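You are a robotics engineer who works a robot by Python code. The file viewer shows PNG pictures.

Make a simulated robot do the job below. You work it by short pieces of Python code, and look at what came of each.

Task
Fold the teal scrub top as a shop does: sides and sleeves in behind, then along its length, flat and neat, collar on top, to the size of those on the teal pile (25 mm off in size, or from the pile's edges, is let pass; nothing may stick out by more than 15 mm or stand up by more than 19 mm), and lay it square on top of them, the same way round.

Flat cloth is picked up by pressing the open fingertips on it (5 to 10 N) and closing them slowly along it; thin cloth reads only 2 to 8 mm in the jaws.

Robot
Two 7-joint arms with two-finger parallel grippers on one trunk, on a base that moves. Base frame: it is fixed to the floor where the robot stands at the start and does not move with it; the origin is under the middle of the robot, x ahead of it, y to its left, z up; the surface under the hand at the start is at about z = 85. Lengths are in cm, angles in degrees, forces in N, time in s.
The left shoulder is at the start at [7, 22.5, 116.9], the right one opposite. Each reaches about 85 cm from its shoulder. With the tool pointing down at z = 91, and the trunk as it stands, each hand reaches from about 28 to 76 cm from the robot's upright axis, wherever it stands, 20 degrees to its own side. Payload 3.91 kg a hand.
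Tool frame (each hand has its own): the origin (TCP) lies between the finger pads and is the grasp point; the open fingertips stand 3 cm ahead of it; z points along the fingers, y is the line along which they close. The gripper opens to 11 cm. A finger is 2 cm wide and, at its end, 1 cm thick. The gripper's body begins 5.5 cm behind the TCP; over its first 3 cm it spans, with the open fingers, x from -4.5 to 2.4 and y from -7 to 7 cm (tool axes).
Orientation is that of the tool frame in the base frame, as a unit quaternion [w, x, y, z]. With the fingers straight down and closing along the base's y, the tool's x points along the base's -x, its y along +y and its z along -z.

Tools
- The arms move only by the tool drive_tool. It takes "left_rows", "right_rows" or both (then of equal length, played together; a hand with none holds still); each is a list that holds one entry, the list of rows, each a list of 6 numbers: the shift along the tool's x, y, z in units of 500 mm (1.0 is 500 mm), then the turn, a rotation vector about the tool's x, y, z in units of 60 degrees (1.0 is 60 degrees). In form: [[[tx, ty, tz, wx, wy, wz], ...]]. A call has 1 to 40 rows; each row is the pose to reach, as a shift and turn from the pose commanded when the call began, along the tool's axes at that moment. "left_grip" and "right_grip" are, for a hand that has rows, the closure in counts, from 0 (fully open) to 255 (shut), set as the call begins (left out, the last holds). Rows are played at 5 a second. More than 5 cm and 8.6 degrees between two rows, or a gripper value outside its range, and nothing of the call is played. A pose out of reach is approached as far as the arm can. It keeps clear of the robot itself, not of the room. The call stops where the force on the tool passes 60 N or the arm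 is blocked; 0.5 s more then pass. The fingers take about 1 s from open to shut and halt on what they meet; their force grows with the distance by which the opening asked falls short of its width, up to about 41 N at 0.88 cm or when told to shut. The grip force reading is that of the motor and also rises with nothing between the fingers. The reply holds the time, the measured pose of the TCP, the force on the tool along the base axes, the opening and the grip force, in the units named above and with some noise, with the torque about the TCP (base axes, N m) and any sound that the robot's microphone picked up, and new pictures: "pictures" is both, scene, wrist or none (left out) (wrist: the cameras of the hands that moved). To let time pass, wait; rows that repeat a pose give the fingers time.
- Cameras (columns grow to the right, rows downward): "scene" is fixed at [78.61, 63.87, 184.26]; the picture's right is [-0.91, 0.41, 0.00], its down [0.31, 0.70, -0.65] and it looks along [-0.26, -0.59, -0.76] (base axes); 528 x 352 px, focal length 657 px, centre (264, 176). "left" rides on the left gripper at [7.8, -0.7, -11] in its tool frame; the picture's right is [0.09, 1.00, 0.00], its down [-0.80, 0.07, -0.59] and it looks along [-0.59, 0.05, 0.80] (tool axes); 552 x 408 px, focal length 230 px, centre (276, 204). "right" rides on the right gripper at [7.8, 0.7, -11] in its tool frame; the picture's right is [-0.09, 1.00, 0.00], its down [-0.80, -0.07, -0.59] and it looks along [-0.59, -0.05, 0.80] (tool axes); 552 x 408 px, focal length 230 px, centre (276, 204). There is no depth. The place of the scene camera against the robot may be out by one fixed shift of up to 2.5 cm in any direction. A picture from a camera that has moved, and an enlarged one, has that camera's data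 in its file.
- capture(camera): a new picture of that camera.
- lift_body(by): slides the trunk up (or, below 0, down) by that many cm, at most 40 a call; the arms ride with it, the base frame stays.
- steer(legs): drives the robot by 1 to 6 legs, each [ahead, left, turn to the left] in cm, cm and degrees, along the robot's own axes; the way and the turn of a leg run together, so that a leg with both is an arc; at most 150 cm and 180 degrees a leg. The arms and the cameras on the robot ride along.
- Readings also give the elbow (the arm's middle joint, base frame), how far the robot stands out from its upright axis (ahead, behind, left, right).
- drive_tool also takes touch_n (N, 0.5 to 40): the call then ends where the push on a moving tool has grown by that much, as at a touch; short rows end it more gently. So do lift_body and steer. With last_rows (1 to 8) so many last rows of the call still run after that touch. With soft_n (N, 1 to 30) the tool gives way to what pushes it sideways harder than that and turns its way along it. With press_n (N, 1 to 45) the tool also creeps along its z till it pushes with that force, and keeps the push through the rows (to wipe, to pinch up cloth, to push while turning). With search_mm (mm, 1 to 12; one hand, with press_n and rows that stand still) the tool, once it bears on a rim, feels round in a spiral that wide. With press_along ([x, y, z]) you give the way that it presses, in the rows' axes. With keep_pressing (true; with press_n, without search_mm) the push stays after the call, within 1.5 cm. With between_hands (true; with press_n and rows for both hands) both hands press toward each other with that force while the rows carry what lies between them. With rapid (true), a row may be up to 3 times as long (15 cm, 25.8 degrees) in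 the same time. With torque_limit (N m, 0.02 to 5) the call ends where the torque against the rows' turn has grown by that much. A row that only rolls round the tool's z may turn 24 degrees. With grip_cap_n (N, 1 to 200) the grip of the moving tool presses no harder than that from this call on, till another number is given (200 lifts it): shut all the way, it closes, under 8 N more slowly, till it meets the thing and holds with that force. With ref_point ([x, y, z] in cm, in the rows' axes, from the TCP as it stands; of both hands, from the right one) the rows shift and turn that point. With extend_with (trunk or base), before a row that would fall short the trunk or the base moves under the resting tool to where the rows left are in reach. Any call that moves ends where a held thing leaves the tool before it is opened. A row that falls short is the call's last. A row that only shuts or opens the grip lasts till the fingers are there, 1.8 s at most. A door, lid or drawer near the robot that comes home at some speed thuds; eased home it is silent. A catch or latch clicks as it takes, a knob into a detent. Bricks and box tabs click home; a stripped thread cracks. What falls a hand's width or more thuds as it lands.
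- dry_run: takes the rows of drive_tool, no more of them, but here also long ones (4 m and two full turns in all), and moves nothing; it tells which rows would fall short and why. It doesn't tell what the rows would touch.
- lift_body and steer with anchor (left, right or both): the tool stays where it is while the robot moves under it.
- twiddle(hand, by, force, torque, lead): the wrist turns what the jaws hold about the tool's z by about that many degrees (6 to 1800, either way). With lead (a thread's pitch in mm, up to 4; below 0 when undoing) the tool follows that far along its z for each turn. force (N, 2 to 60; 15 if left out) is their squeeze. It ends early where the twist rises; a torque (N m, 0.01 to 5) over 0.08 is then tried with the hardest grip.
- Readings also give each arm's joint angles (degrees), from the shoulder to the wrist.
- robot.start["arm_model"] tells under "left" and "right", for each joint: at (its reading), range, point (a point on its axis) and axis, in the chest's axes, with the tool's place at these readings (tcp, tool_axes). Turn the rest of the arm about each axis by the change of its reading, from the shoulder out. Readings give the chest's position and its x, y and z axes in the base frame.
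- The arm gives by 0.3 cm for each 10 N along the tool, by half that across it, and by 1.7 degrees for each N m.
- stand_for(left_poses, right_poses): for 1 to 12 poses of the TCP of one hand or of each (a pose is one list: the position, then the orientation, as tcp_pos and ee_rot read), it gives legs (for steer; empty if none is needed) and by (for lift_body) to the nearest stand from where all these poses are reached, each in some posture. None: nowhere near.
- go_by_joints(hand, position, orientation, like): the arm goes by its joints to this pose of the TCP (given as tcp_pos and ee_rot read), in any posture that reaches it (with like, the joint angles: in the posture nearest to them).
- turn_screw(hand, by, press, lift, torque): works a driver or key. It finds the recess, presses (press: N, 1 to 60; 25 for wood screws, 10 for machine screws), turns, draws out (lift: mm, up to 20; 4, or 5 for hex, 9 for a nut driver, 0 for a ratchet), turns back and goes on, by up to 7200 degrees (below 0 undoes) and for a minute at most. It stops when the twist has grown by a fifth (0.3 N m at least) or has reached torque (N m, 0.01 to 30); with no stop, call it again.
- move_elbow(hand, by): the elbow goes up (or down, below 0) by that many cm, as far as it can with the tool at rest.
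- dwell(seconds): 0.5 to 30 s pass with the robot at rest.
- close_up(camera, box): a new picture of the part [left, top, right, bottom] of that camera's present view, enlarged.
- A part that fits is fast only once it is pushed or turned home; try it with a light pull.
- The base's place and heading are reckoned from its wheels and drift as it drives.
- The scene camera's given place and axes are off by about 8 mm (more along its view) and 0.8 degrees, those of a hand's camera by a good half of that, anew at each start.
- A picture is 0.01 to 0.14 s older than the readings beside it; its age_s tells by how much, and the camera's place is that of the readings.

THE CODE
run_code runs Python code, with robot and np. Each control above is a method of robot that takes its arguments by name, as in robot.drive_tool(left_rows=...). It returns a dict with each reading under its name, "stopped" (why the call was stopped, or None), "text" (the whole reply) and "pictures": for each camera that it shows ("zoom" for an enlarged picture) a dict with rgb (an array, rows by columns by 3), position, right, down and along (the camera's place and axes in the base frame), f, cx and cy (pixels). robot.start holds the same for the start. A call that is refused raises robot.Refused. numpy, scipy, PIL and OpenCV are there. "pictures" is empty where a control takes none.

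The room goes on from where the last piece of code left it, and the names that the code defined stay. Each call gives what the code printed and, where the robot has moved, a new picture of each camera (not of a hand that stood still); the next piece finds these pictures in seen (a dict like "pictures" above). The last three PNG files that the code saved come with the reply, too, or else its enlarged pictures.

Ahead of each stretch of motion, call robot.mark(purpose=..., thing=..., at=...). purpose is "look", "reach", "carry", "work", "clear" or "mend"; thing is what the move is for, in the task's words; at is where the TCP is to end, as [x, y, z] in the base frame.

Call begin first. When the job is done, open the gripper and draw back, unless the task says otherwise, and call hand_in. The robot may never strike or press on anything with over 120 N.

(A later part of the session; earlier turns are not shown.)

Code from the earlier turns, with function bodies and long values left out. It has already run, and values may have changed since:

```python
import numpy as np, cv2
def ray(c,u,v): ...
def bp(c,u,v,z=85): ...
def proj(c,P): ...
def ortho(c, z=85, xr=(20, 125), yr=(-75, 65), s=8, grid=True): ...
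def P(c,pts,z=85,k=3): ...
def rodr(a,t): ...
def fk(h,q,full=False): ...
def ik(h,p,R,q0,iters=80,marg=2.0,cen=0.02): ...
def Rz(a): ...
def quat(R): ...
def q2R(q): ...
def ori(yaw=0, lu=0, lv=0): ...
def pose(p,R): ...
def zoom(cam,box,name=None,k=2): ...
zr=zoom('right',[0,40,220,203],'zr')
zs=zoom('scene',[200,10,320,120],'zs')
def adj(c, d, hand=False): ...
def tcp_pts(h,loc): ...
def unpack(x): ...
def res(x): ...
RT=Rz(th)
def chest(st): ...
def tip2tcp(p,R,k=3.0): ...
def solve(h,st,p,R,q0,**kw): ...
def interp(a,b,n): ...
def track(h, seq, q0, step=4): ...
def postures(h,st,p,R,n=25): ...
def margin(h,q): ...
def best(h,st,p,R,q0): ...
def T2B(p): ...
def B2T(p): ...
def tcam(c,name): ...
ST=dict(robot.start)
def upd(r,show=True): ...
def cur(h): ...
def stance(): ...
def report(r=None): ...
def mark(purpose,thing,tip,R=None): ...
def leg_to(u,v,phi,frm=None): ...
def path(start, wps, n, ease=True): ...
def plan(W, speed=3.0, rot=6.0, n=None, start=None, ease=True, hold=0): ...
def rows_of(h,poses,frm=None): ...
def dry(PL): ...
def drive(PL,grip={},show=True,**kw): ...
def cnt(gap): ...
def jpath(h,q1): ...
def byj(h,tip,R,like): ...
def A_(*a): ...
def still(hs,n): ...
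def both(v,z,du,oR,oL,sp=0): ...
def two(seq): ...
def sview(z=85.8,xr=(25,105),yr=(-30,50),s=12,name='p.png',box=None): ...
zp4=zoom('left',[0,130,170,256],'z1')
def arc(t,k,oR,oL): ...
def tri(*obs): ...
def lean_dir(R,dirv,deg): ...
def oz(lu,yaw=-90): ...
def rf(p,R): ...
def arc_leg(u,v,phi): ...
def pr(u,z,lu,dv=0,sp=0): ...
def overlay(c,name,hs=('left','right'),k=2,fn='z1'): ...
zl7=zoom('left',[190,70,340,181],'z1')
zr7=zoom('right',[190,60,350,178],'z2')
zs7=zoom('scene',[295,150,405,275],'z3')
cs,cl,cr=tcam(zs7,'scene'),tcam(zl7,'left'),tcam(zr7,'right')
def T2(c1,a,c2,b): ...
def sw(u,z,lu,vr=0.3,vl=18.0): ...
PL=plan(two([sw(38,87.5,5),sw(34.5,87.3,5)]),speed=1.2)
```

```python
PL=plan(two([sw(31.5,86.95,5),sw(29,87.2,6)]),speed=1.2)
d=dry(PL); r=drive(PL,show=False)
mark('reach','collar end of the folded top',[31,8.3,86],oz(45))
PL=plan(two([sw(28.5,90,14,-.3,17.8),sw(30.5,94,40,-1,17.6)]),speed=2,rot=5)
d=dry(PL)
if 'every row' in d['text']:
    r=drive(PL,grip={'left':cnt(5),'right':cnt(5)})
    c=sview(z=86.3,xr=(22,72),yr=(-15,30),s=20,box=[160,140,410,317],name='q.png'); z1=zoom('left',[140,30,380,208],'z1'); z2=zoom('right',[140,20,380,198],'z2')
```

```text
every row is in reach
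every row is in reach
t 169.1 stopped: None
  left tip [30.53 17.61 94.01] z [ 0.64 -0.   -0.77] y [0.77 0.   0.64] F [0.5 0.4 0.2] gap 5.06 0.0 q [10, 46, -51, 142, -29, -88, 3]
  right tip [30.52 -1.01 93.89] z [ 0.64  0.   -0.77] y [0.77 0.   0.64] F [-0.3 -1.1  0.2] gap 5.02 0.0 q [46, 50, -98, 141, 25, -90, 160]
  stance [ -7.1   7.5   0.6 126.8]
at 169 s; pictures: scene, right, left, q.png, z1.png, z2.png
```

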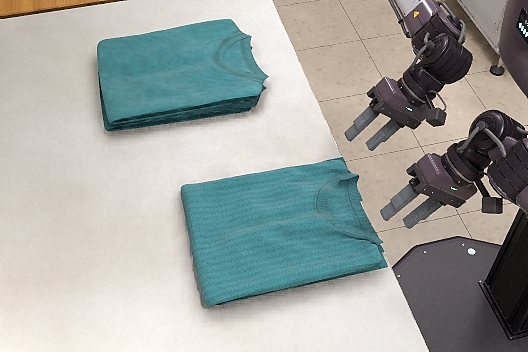

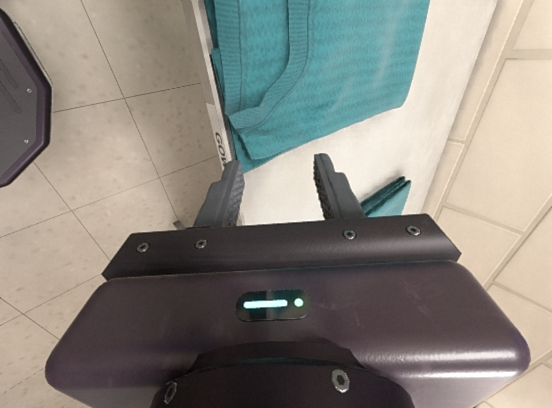

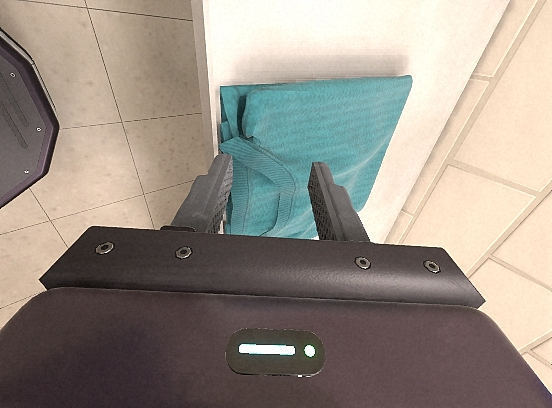

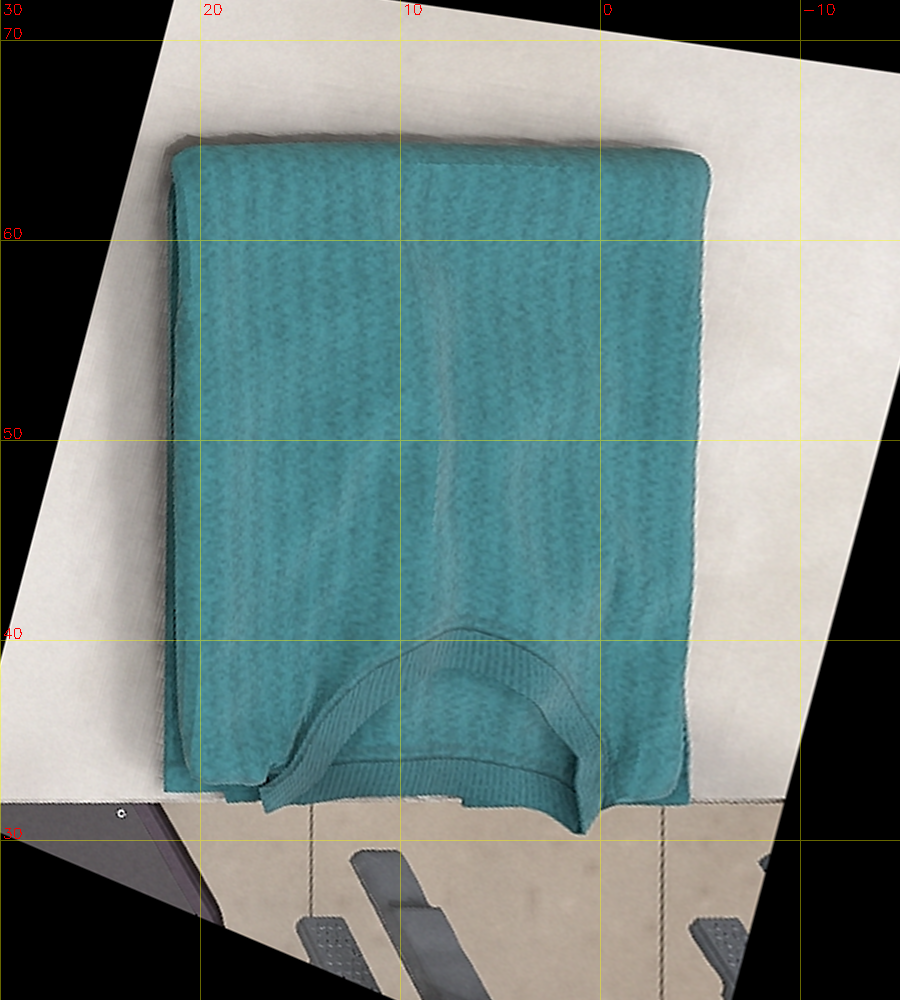

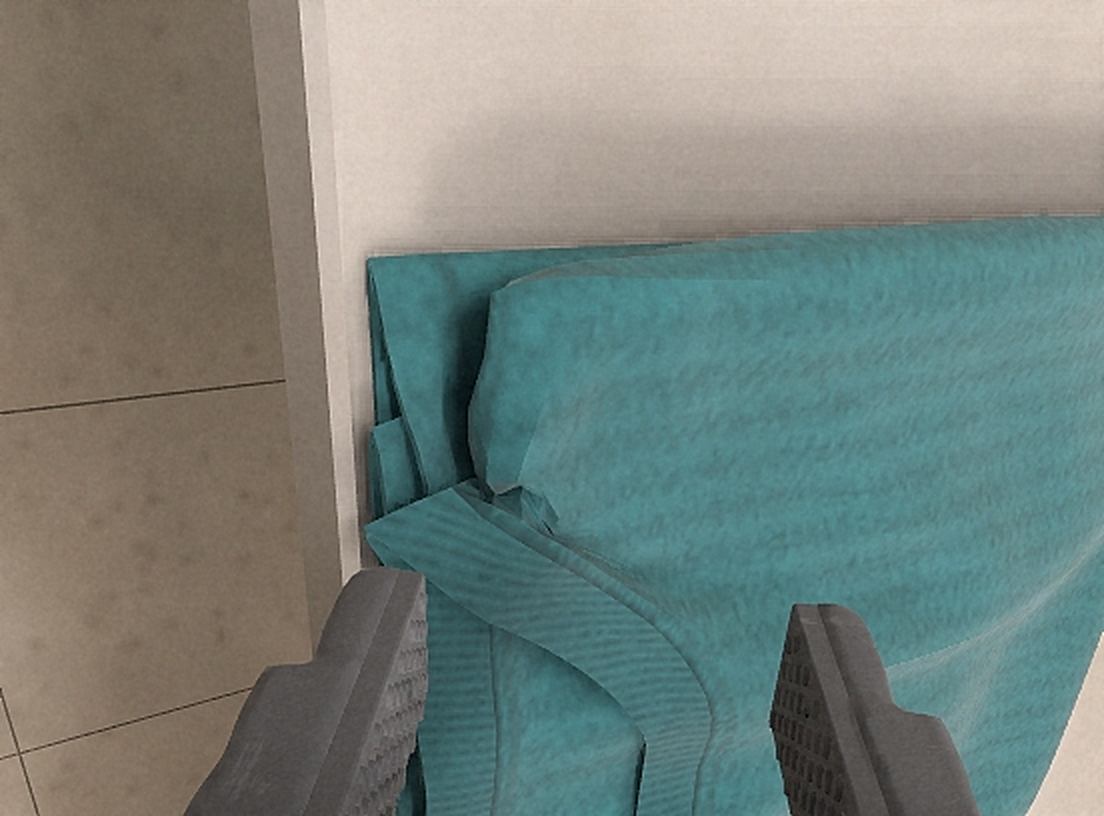

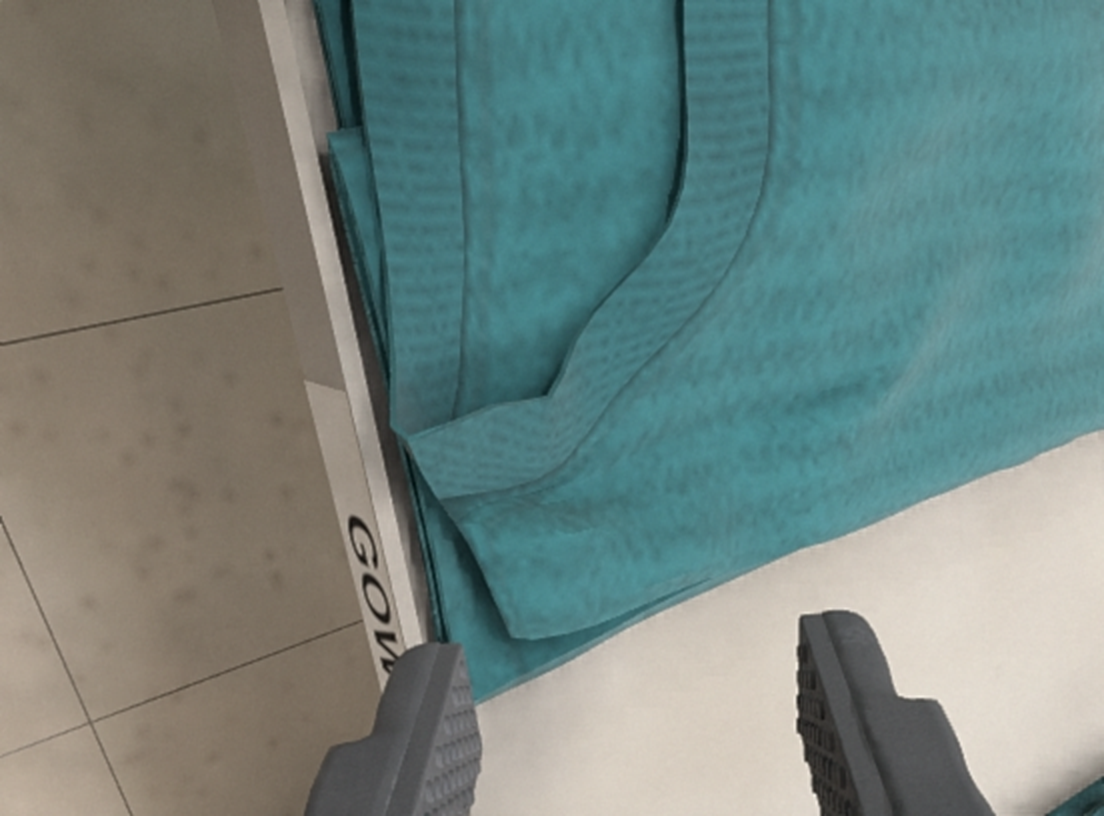

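```python
V8={k:seen[k] for k in seen}
def hp(im,s1,s2):
    g=cv2.cvtColor(im,cv2.COLOR_RGB2GRAY).astype(np.float32); g=np.log(g+8)
    return cv2.GaussianBlur(g,(0,0),s1)-cv2.GaussianBlur(g,(0,0),s2)
def sweep(c1,c2,xr,yr,zs,dus=(0,),s=12,win=1.3,dv=0):
    best=None; vol=[]
    for z in zs:
        a=hp(ortho(c1,z,xr,yr,s,False),.07*s,.3*s); row=[]
        for du in dus:
            b=hp(ortho(c2,z,(xr[0]+du,xr[1]+du),(yr[0]+dv,yr[1]+dv),s,False),.07*s,.3*s)[:a.shape[0],:a.shape[1]]
            if b.shape!=a.shape: b=cv2.resize(b,a.shape[::-1])
            G=lambda x:cv2.GaussianBlur(x,(0,0),win*s)
            aa=np.clip(a,-.04,.04); bb=np.clip(b,-.04,.04)
            row.append(G(aa*bb)/np.sqrt(G(aa*aa)*G(bb*bb)+1e-12))
        vol.append(row)
    return np.array(vol)
zsA=zoom('scene',[170,150,400,310]); zlA=zoom('left',[205,60,425,245]); zrA=zoom('right',[200,0,440,178])
cs,cl,cr=tcam(zsA,'scene'),tcam(zlA,'left'),tcam(zrA,'right')
zs_=np.arange(85,90.1,.125); dus=np.arange(-.75,.76,.125)
xr,yr=(30,66),(-6,22)
for c2,nm in ((cl,'left'),(cr,'right')):
    vol=sweep(cs,c2,xr,yr,zs_,dus)
    print(nm)
    for u in range(63,31,-3):
        s_=''
        for v in range(20,-5,-3):
            m=vol[:,:,int((xr[1]-u)*12),int((yr[1]-v)*12)]; i,j=np.unravel_index(m.argmax(),m.shape)
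            s_+=f'  {zs_[i]:.1f}/{dus[j]:+.1f}' if m.max()>.42 else '      .    '
        print(u,s_)
z1=zoom('left',[140,30,380,208]); z2=zoom('right',[140,20,380,198])
for c,nm,pts in ((z1,'left',[(297,0),(340,570)]),(z2,'right',[(258,0),(400,640)])):
    print(nm,[bp(tcam(c,nm),u/2,v/2,84.65).round(2) for u,v in pts])
for c,nm,pts in ((z1,'left',[(324,0),(358,560)]),(z2,'right',[(283,0),(425,635)])):
    print(nm,'top',[bp(tcam(c,nm),u/2,v/2,85).round(2) for u,v in pts])
```

```text
left
63       .          .          .          .          .          .          .          .          .    
60       .          .          .          .          .          .          .          .          .    
57   88.5/-0.8      .          .          .          .          .          .          .          .    
54       .          .          .          .          .          .          .          .          .    
51   88.6/-0.8      .          .          .          .          .          .          .          .    
48   88.5/-0.6  87.8/-0.8      .          .          .          .          .          .          .    
45   88.5/-0.8  87.8/-0.8      .          .          .          .          .          .          .    
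42   88.4/-0.8  87.5/-0.8      .          .          .          .          .          .          .    
39   88.2/-0.6  87.4/-0.6      .          .          .          .          .          .          .    
36   88.4/-0.8      .          .      86.4/+0.6      .          .          .          .          .    
33       .          .          .          .          .          .          .          .          .    
right
63       .          .          .          .          .          .          .          .          .    
60       .          .          .          .          .          .          .          .      87.9/-0.8
57       .          .          .          .          .          .          .          .      88.1/-0.8
54       .          .          .          .          .          .          .          .      88.5/-0.8
51       .          .          .          .          .          .      87.8/-0.8      .      88.4/+0.1
48       .          .          .          .          .          .      87.5/-0.8  87.9/-0.8  88.1/-0.6
45       .          .          .          .          .      88.0/-0.5  87.9/-0.8  87.9/-0.8  88.0/+0.6
42       .          .          .          .          .          .          .      87.8/-0.8  87.8/-0.8
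39       .          .          .          .          .          .          .      87.0/-0.5  87.1/+0.8
36       .          .          .          .          .          .      86.8/-0.2      .      87.1/+0.8
33       .          .          .          .          .          .          .          .      89.1/-0.8
left [array([31.1 , 24.89, 84.65]), array([31.13, 15.09, 84.65])]
right [array([31.13,  8.3 , 84.65]), array([31.06, -3.11, 84.65])]
left top [array([31.39, 24.93, 85.  ]), array([31.39, 15.4 , 85.  ])]
right top [array([31.4 ,  8.26, 85.  ]), array([31.52, -3.05, 85.  ])]
at 169 s; pictures: 221_zoom.png, 222_zoom.png, 223_zoom.png
```

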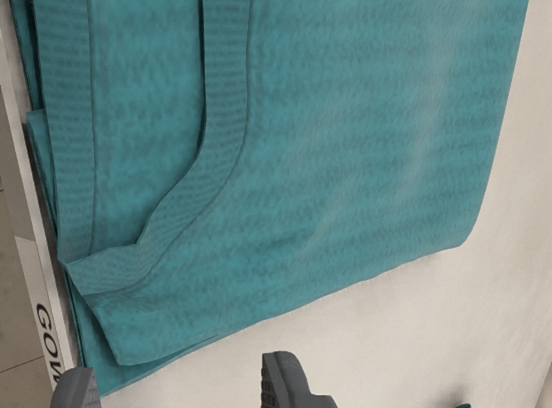

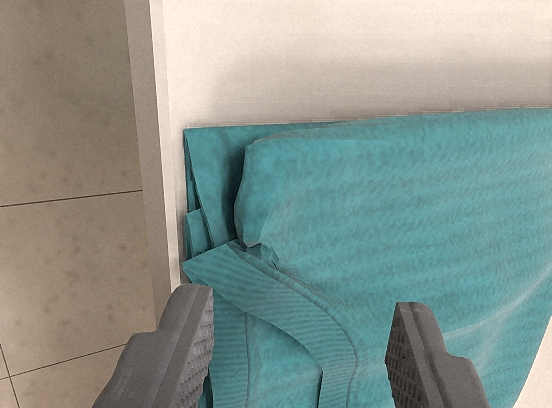

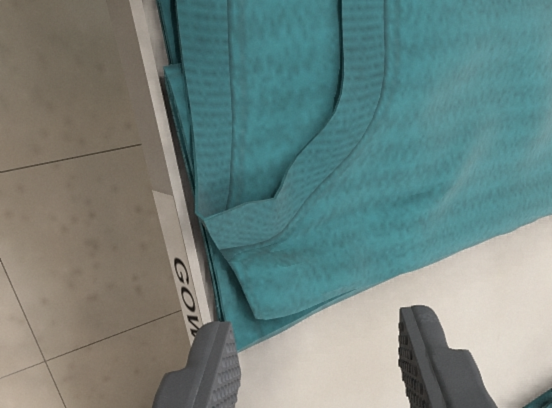

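```python
VR,VL=-1.8,18.3
def cl_(u,z,lu=45,dv=0): return (A_(u,VR+dv,z-.1),oz(lu)),(A_(u,VL+dv,z+.05),oz(lu))
G0=5.6; k=.3536
c0=(30.65+k*G0,86.25-k*G0); c1=(30.65+k*.8,85.95-k*.8)
print(c0,c1)
W=[cl_(c0[0]-.4,c0[1]+5,44),cl_(c0[0],c0[1]+1.5),cl_(*c0)]
d=dry(plan(two(W+[cl_(*c1),cl_(32,90),cl_(42,108),cl_(55,124,55)]),speed=2.5))
if 'every row' in d['text']:
    r=drive(plan(two(W),speed=1.5,hold=1),grip={'left':cnt(G0),'right':cnt(G0)},touch_n=12)
    z1=zoom('left',[170,90,380,245],'z1'); z2=zoom('right',[170,90,380,245],'z2'); z3=zoom('scene',[300,140,440,285],'z3')
```

```text
(32.63016, 84.26984) (30.932879999999997, 85.66712)
every row is in reach
t 173.7 stopped: None
  left tip [32.8  18.33 84.38] z [ 0.71  0.   -0.71] y [0.71 0.   0.71] F [-1.1 -0.9  1.5] gap 5.65 0.2 q [76, 36, -126, 125, -33, -78, 61]
  right tip [32.72 -1.75 84.17] z [ 0.71  0.   -0.71] y [0.71 0.   0.71] F [-0.8 -2.2  1.6] gap 5.63 0.0 q [66, 36, -135, 123, 50, -79, 166]
  stance [ -7.1   7.5   0.6 126.8]
at 174 s; pictures: scene, right, left, z1.png, z2.png, z3.png
```

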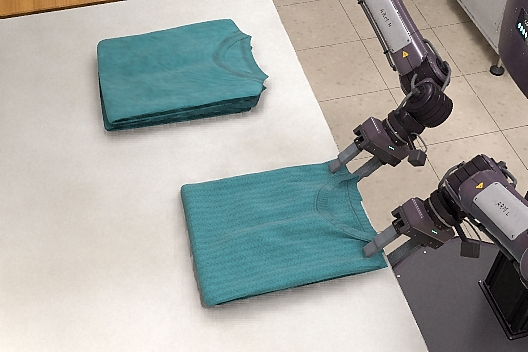

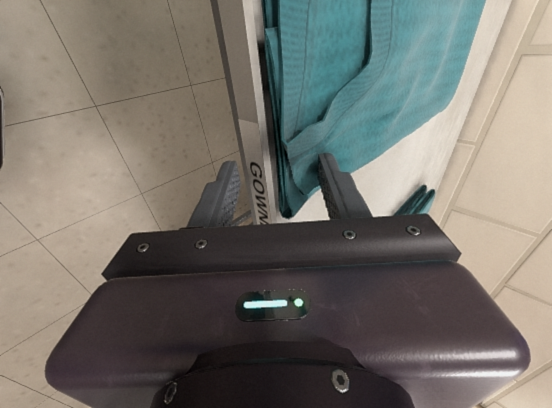

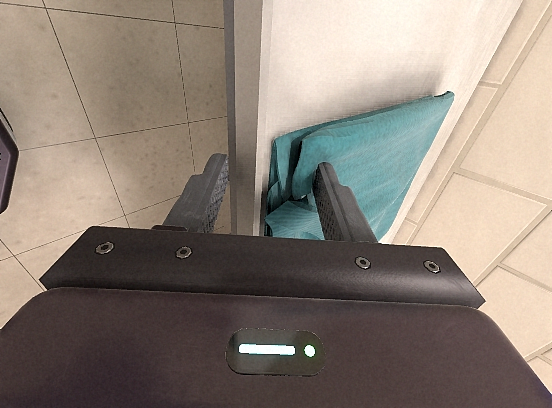

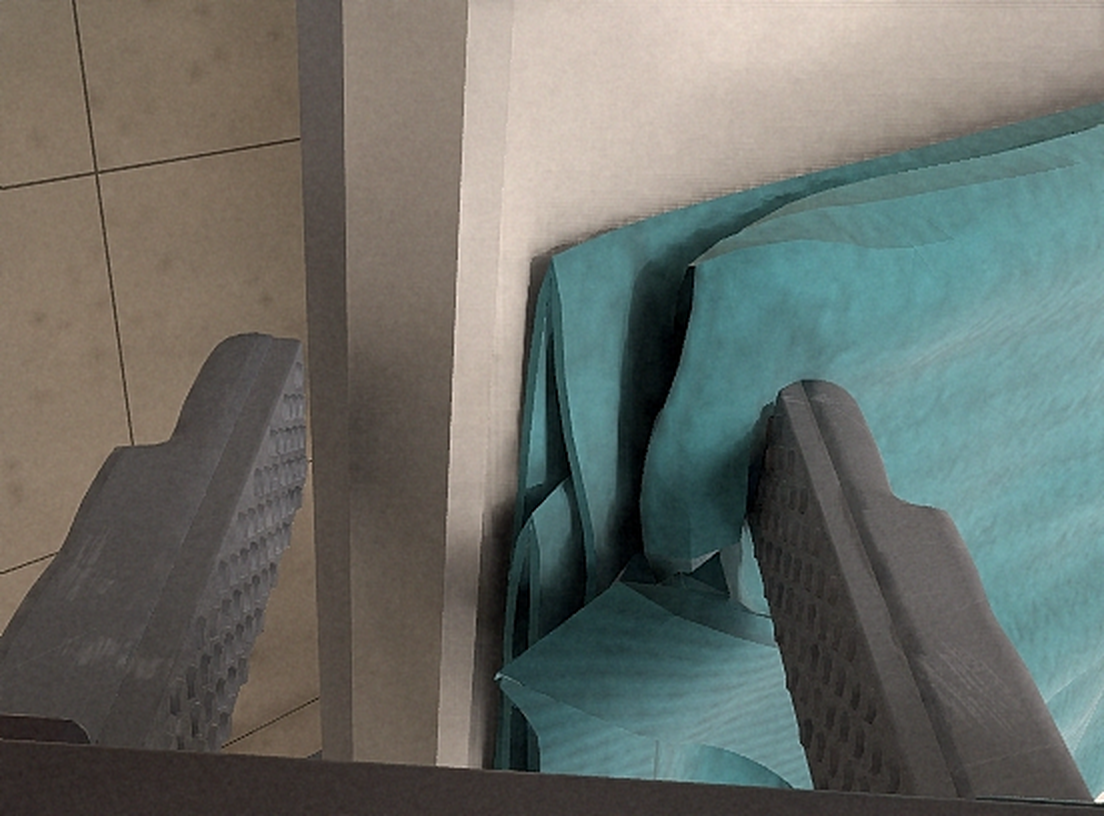

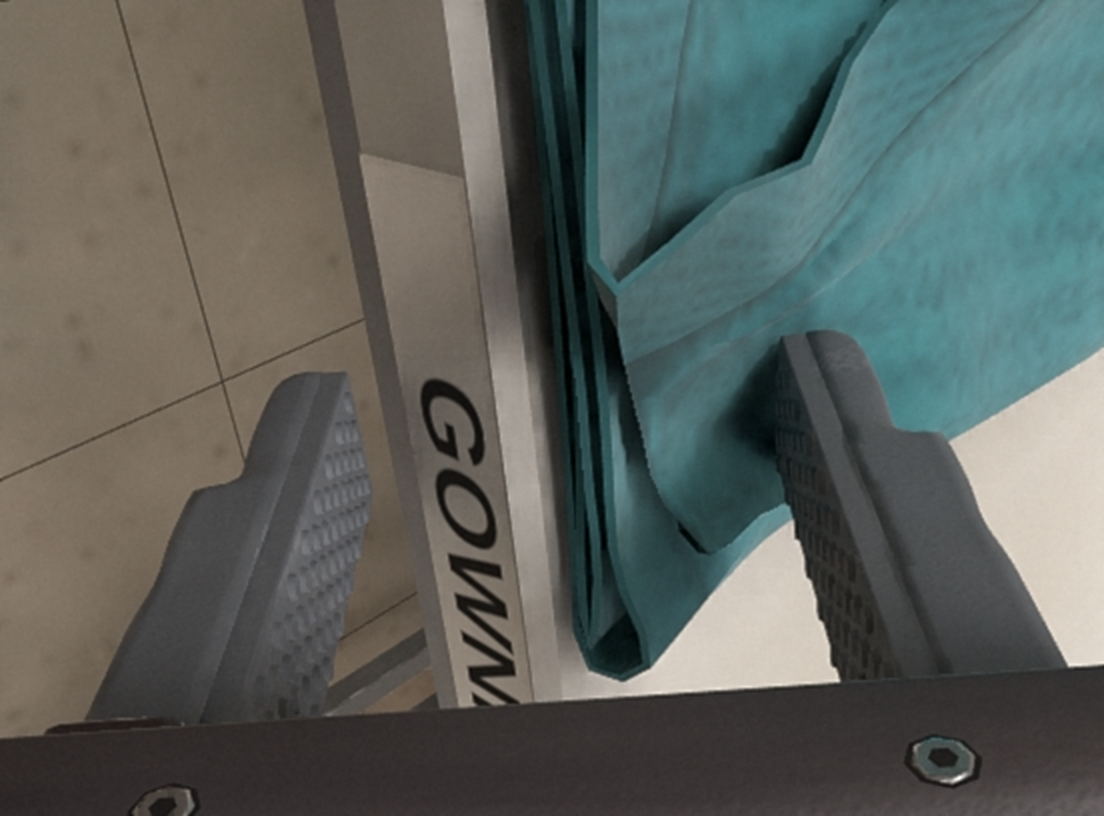

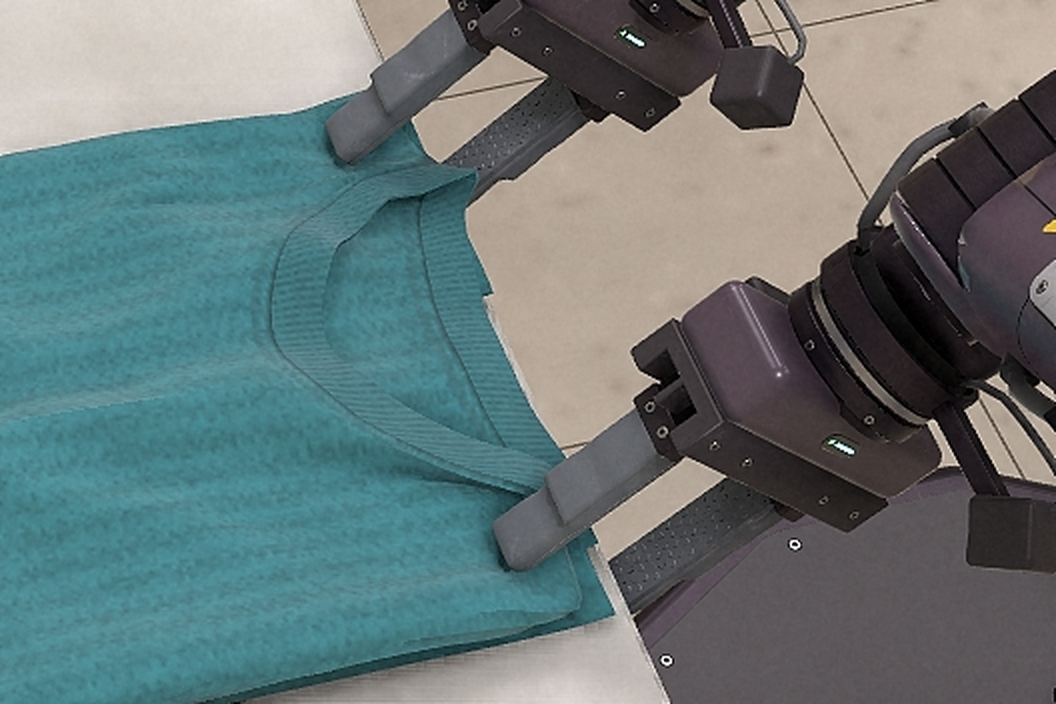

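```python
def cg(g,uz=85.9,lu_=30.6): return cl_(lu_+k*g,uz-k*g)
seq=[cg(5.62,86.1),cg(5.6,85.9)]+[cg(g) for g in np.linspace(5.5,3.2,19)]
PL=two(seq)
r=drive(PL,grip={'left':255,'right':255},grip_cap_n=6)
z1=zoom('left',[170,90,380,245],'z1'); z2=zoom('right',[170,90,380,245],'z2'); z3=zoom('scene',[300,140,440,285],'z3')
```

```text
t 178.1 stopped: None
  left tip [31.68 18.31 84.96] z [ 0.71  0.   -0.7 ] y [0.7  0.   0.71] F [ 0.1 -2.   4.6] gap 1.84 3.8 q [75, 36, -125, 127, -33, -80, 60]
  right tip [31.94 -1.76 84.81] z [ 0.71  0.   -0.7 ] y [ 0.7  -0.    0.71] F [1.4 0.  7.4] gap 2.3 4.5 q [66, 32, -140, 123, 69, -81, 153]
  stance [ -7.1   7.5   0.6 126.8]
at 178 s; pictures: scene, right, left, z1.png, z2.png, z3.png
```

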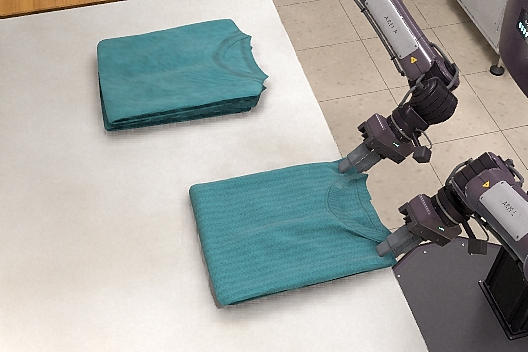

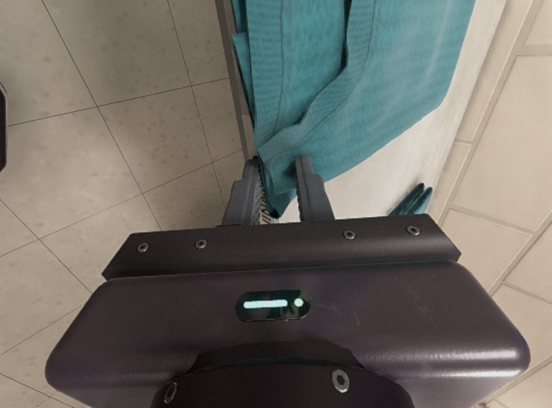

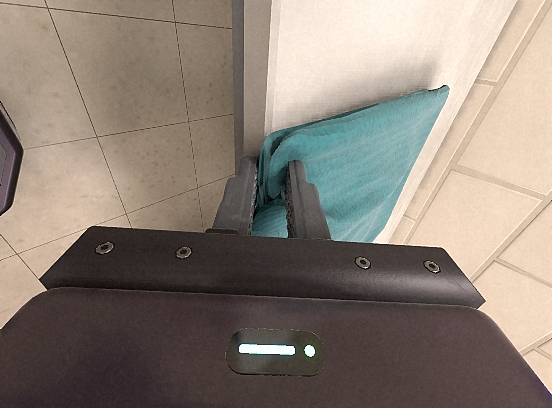

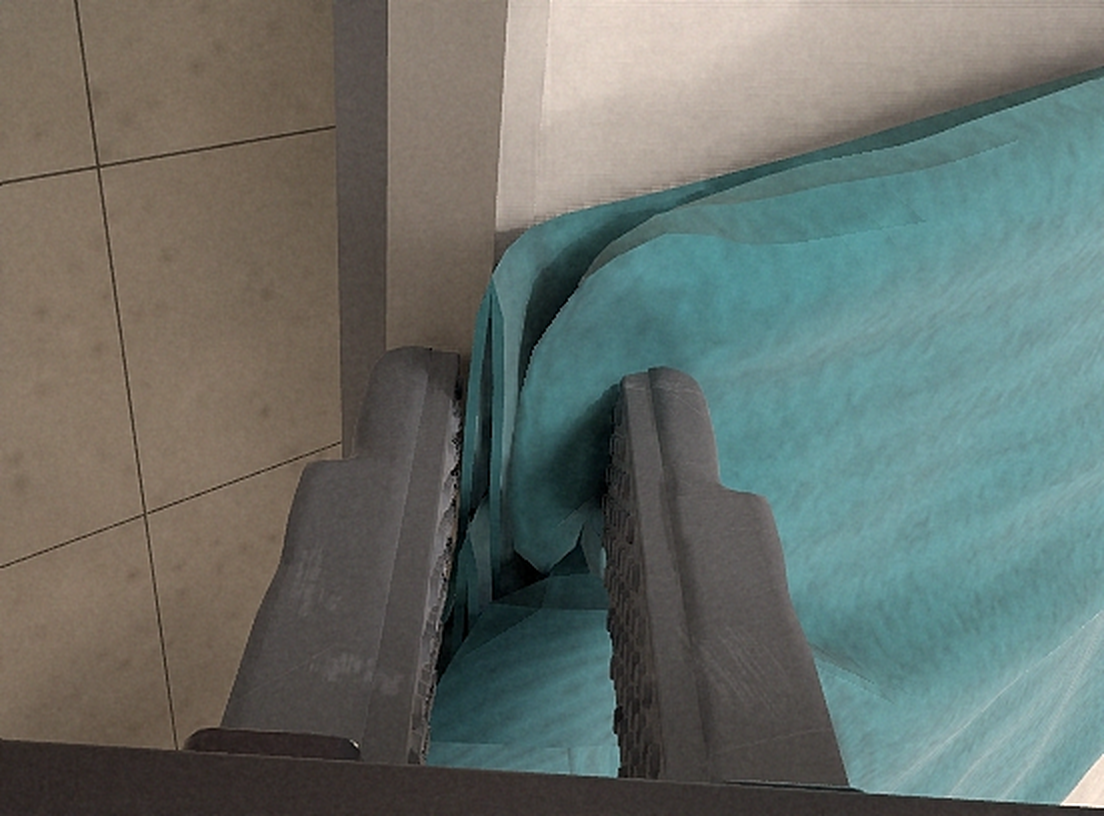

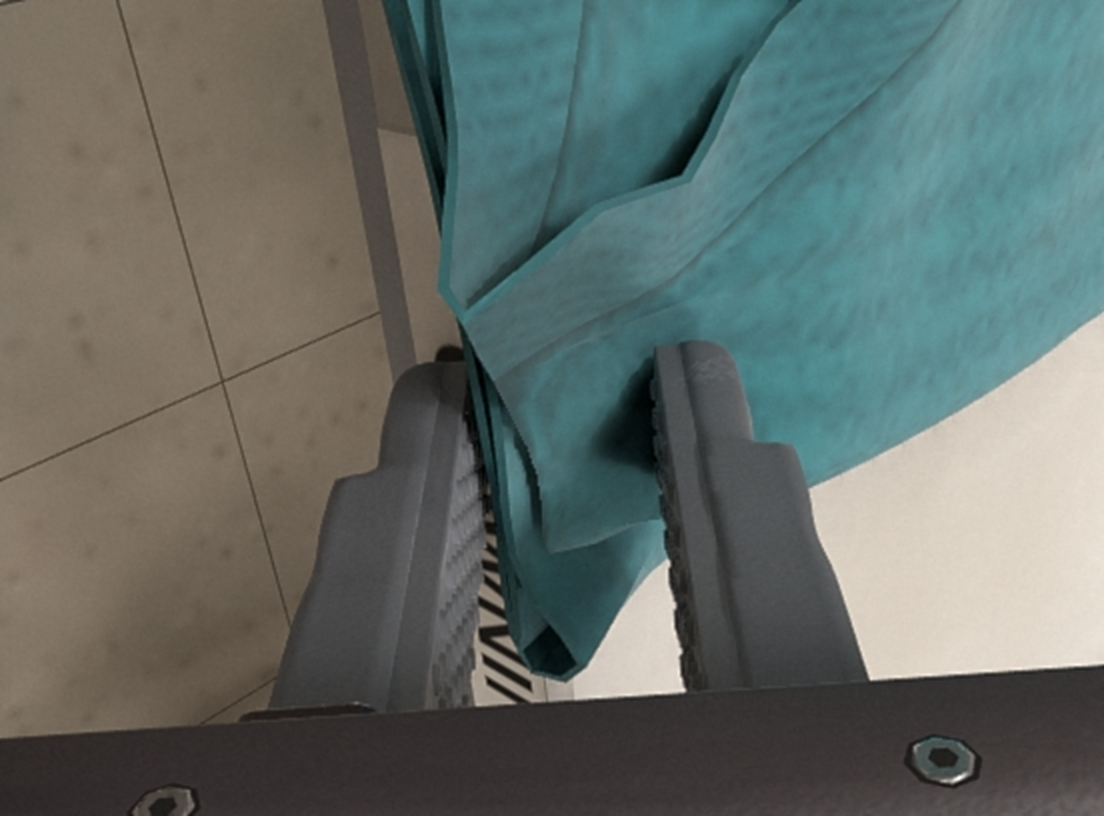

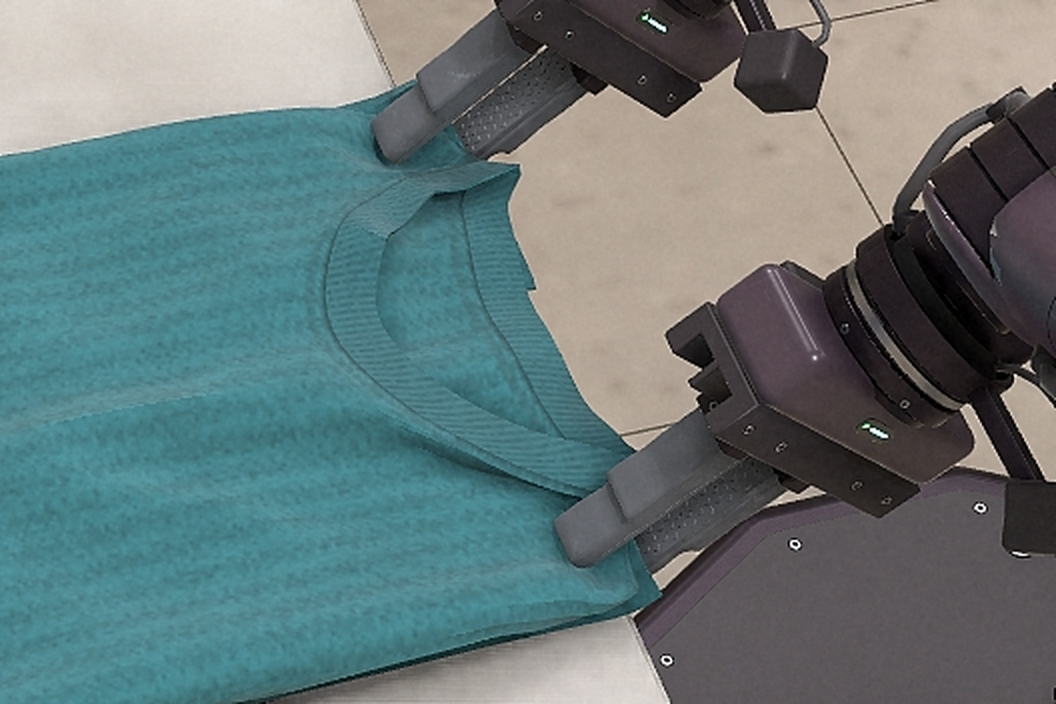

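```python
PL=plan(two([cl_(31.1,85.5)]),n=9,ease=False,hold=2)
r=drive(PL,grip={'left':255,'right':255},grip_cap_n=6)
r=upd(robot.drive_tool(**still(('left','right'),2),left_grip=255,right_grip=255,grip_cap_n=18))
z1=zoom('left',[190,100,360,226],'z1'); z2=zoom('right',[190,100,360,226],'z2'); z3=zoom('scene',[300,140,440,285],'z3')
```

```text
t 180.8 stopped: None
  left tip [31.09 18.34 85.48] z [ 0.71 -0.   -0.7 ] y [ 0.7  -0.01  0.71] F [ 0.6 -0.2  4.5] gap 0.99 4.8 q [74, 38, -124, 129, -34, -81, 59]
  right tip [31.09 -1.83 85.27] z [ 0.71 -0.   -0.71] y [ 0.71 -0.    0.71] F [ 2.  -1.   2.8] gap 1.46 3.6 q [71, 28, -146, 124, 72, -84, 156]
  stance [ -7.1   7.5   0.6 126.8]
t 182.2 stopped: None
  left tip [31.11 18.28 85.66] z [ 0.71  0.   -0.7 ] y [ 0.7  -0.    0.71] F [2.3 0.6 7.7] gap 0.63 31.2 q [73, 38, -124, 129, -34, -81, 59]
  right tip [31.24 -1.8  85.58] z [ 0.71 -0.   -0.7 ] y [ 0.7  -0.    0.71] F [ 2.1 -1.4 11.5] gap 0.83 20.0 q [72, 27, -146, 125, 72, -85, 156]
  stance [ -7.1   7.5   0.6 126.8]
at 182 s; pictures: scene, right, left, z1.png, z2.png, z3.png
```

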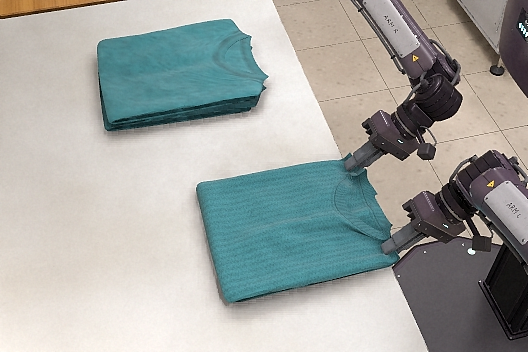

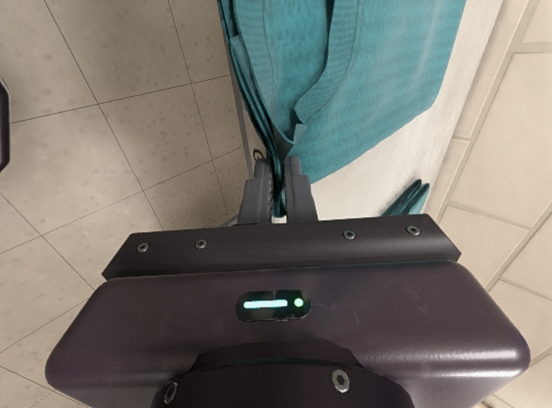

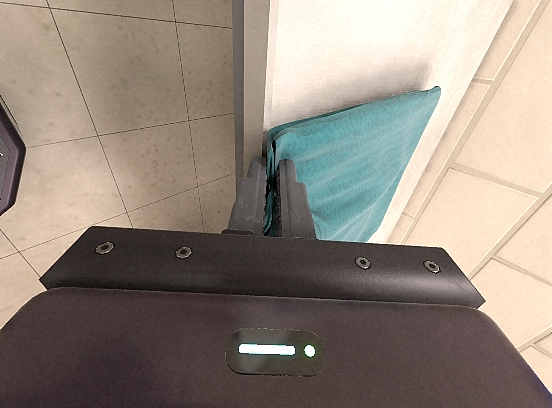

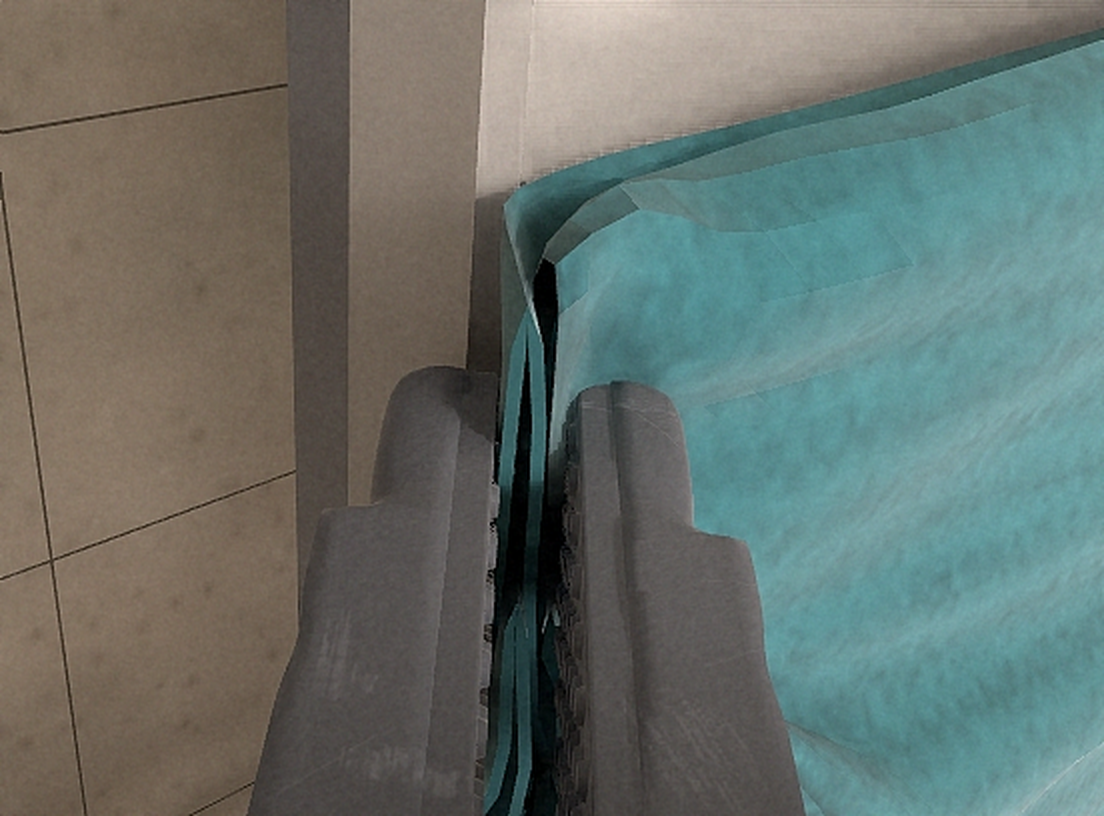

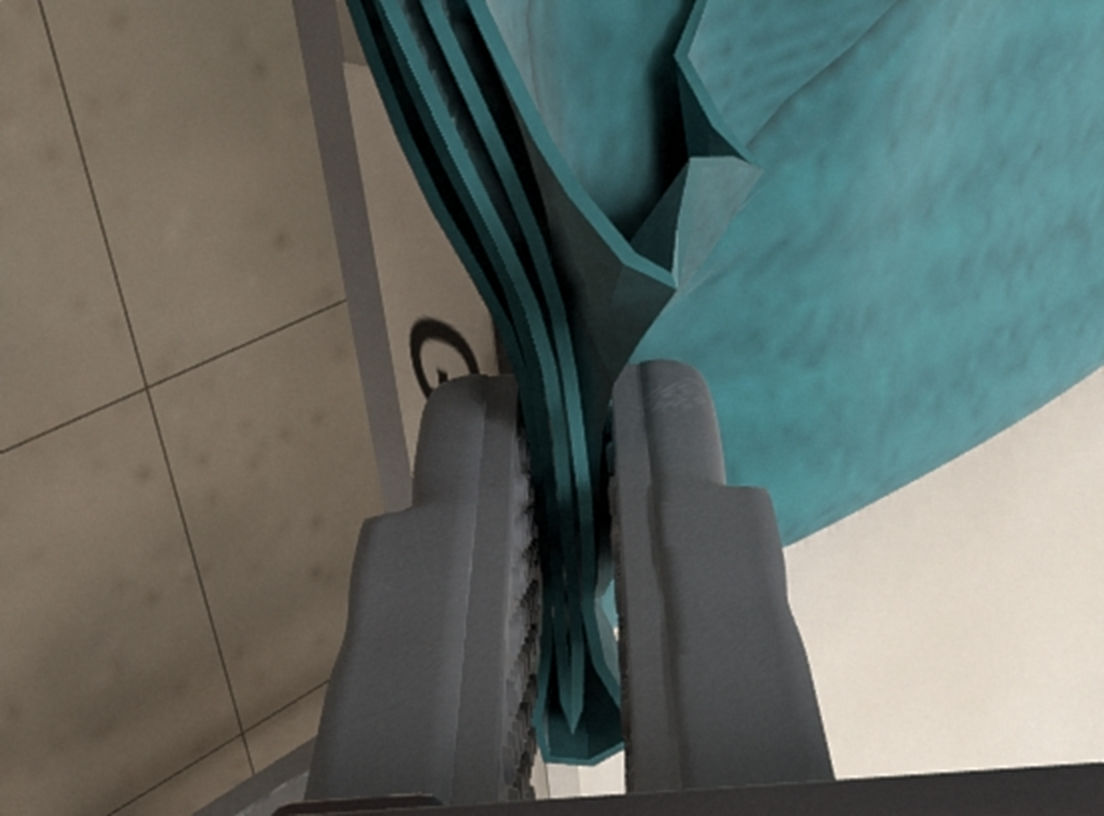

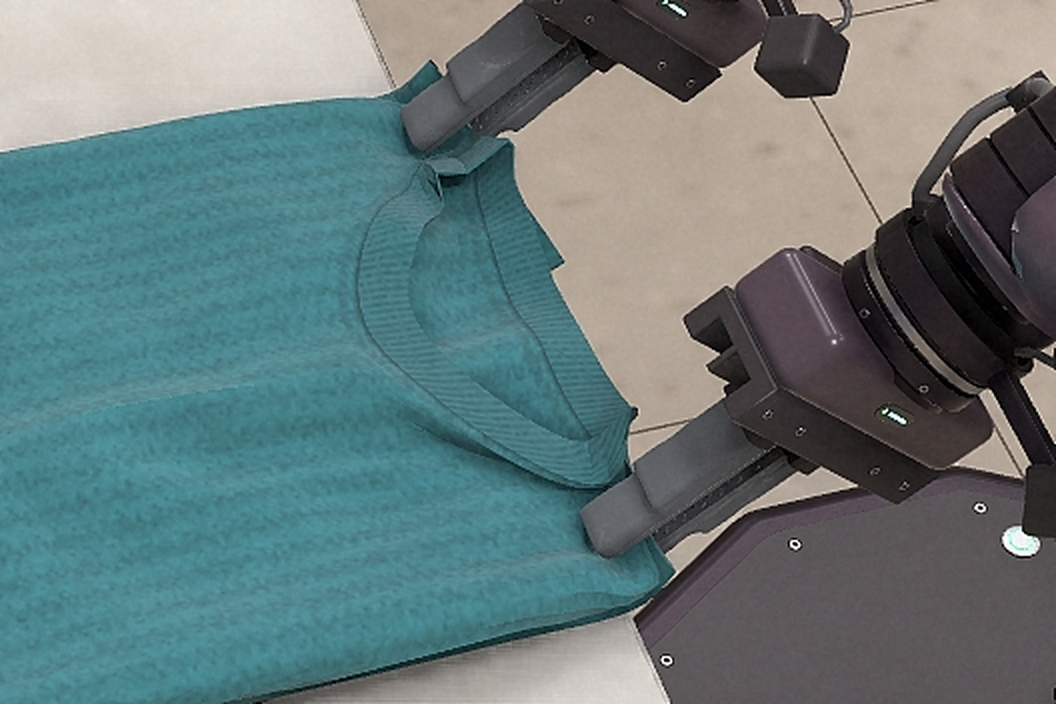

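```python
Sc=tcam(seen['scene'],'scene')
print('cabinet foot',bp(Sc,497,72,0).round(0),'body corner',bp(Sc,498,52,10).round(0),bp(Sc,470,20,10).round(0),bp(Sc,527,45,10).round(0))
c=sview(z=86.3,xr=(22,72),yr=(-15,30),s=20,box=[160,140,410,317],name='q.png'); overlay(c,'scene')
a_=tcam(zs,'scene'); b_=tcam(zr,'right'); 
RT_keep=RT.copy(); c_=tcam(zp4,'left')
print('ntL',tri((a_,585/2,425/2),(c_,50/2,151/2)),tri((a_,585/2,425/2),(b_,627/2,129/2),(c_,50/2,151/2)))
print('n2L',tri((a_,570/2,499/2),(c_,253/2,132/2)))
print('shoulder top',tri((a_,532/2,541/2),(c_,556/2,373/2)),tri((b_,888/2,303/2),(c_,556/2,373/2)))
print('hem top',tri((a_,488/2,572/2),(c_,622/2,391/2)),'hem low',tri((a_,466/2,642/2),(c_,750/2,368/2)))
print(ST['stands out'])
```

```text
cabinet foot [ -77. -103.    0.] body corner [ -76. -105.   10.] [ -74. -127.   10.] [ -89. -106.   10.]
ntL (array([ 40.02, -31.03,  86.79]), np.float64(0.19)) (array([ 39.99, -30.87,  86.87]), np.float64(0.25))
n2L (array([ 40.94, -29.68,  84.77]), np.float64(0.2))
shoulder top (array([ 43.6 , -24.41,  88.19]), np.float64(0.2)) (array([ 43.27, -24.06,  88.76]), np.float64(0.12))
hem top (array([ 45.12, -24.45,  87.08]), np.float64(0.17)) hem low (array([ 46.22, -23.26,  85.21]), np.float64(0.16))
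[41.0, 26.0, 47.0, 43.0]
at 182 s; pictures: q.png, z1.png
```

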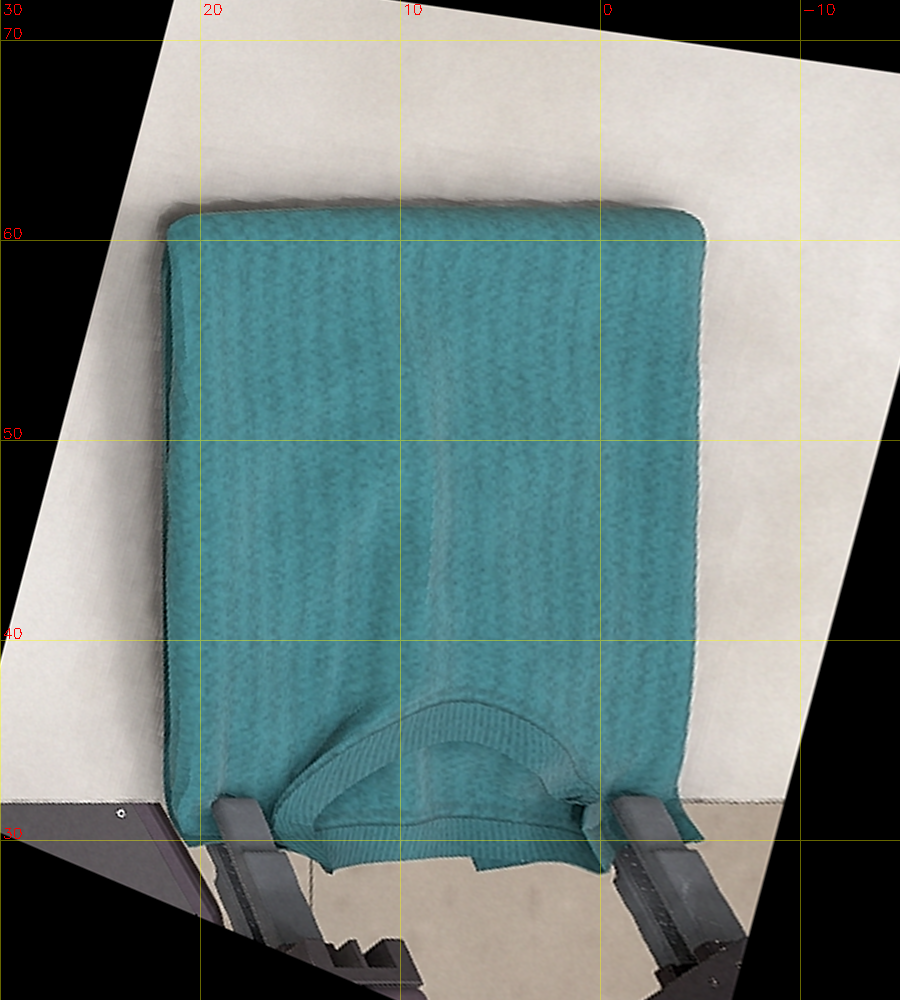

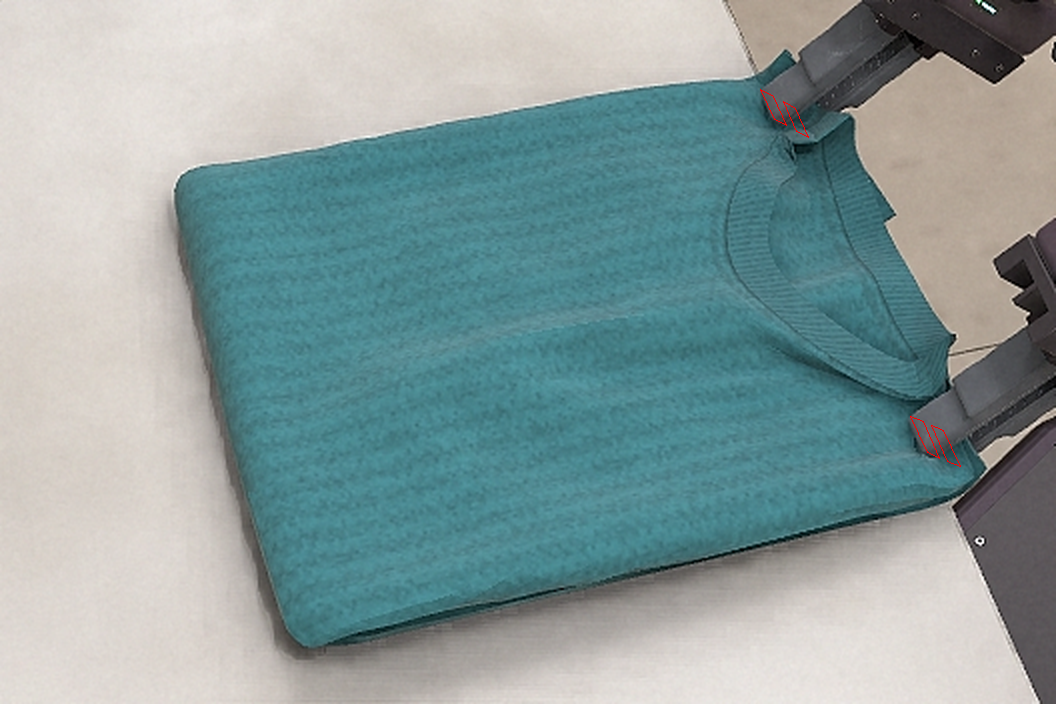

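```python
mark('carry','folded teal scrub top onto the teal pile',[45.5,-38,90.5],oz(50))
PL=plan(two([cl_(31.2,87.5),cl_(35,96,48),cl_(44,108,52),cl_(55,118,55),cl_(62,123.5,58)]),speed=2.1,hold=1)
d=dry(PL)
if 'every row' in d['text']:
    r=drive(PL)
```

```text
every row is in reach
t 188.8 stopped: None
  left tip [ 62.39  18.44 122.91] z [ 0.84 -0.   -0.54] y [ 0.54 -0.    0.84] F [ 0.5 -1.5 -0.9] gap 0.58 17.6 q [48, 2, -16, 99, -26, -89, -49]
  right tip [ 62.08  -1.69 122.63] z [ 0.84 -0.   -0.54] y [0.54 0.01 0.84] F [-1.2 -1.7  0.1] gap 0.65 18.4 q [54, 4, -36, 96, 59, -91, 67]
  stance [ -7.1   7.5   0.6 126.8]
at 189 s; pictures: scene, right, left
```

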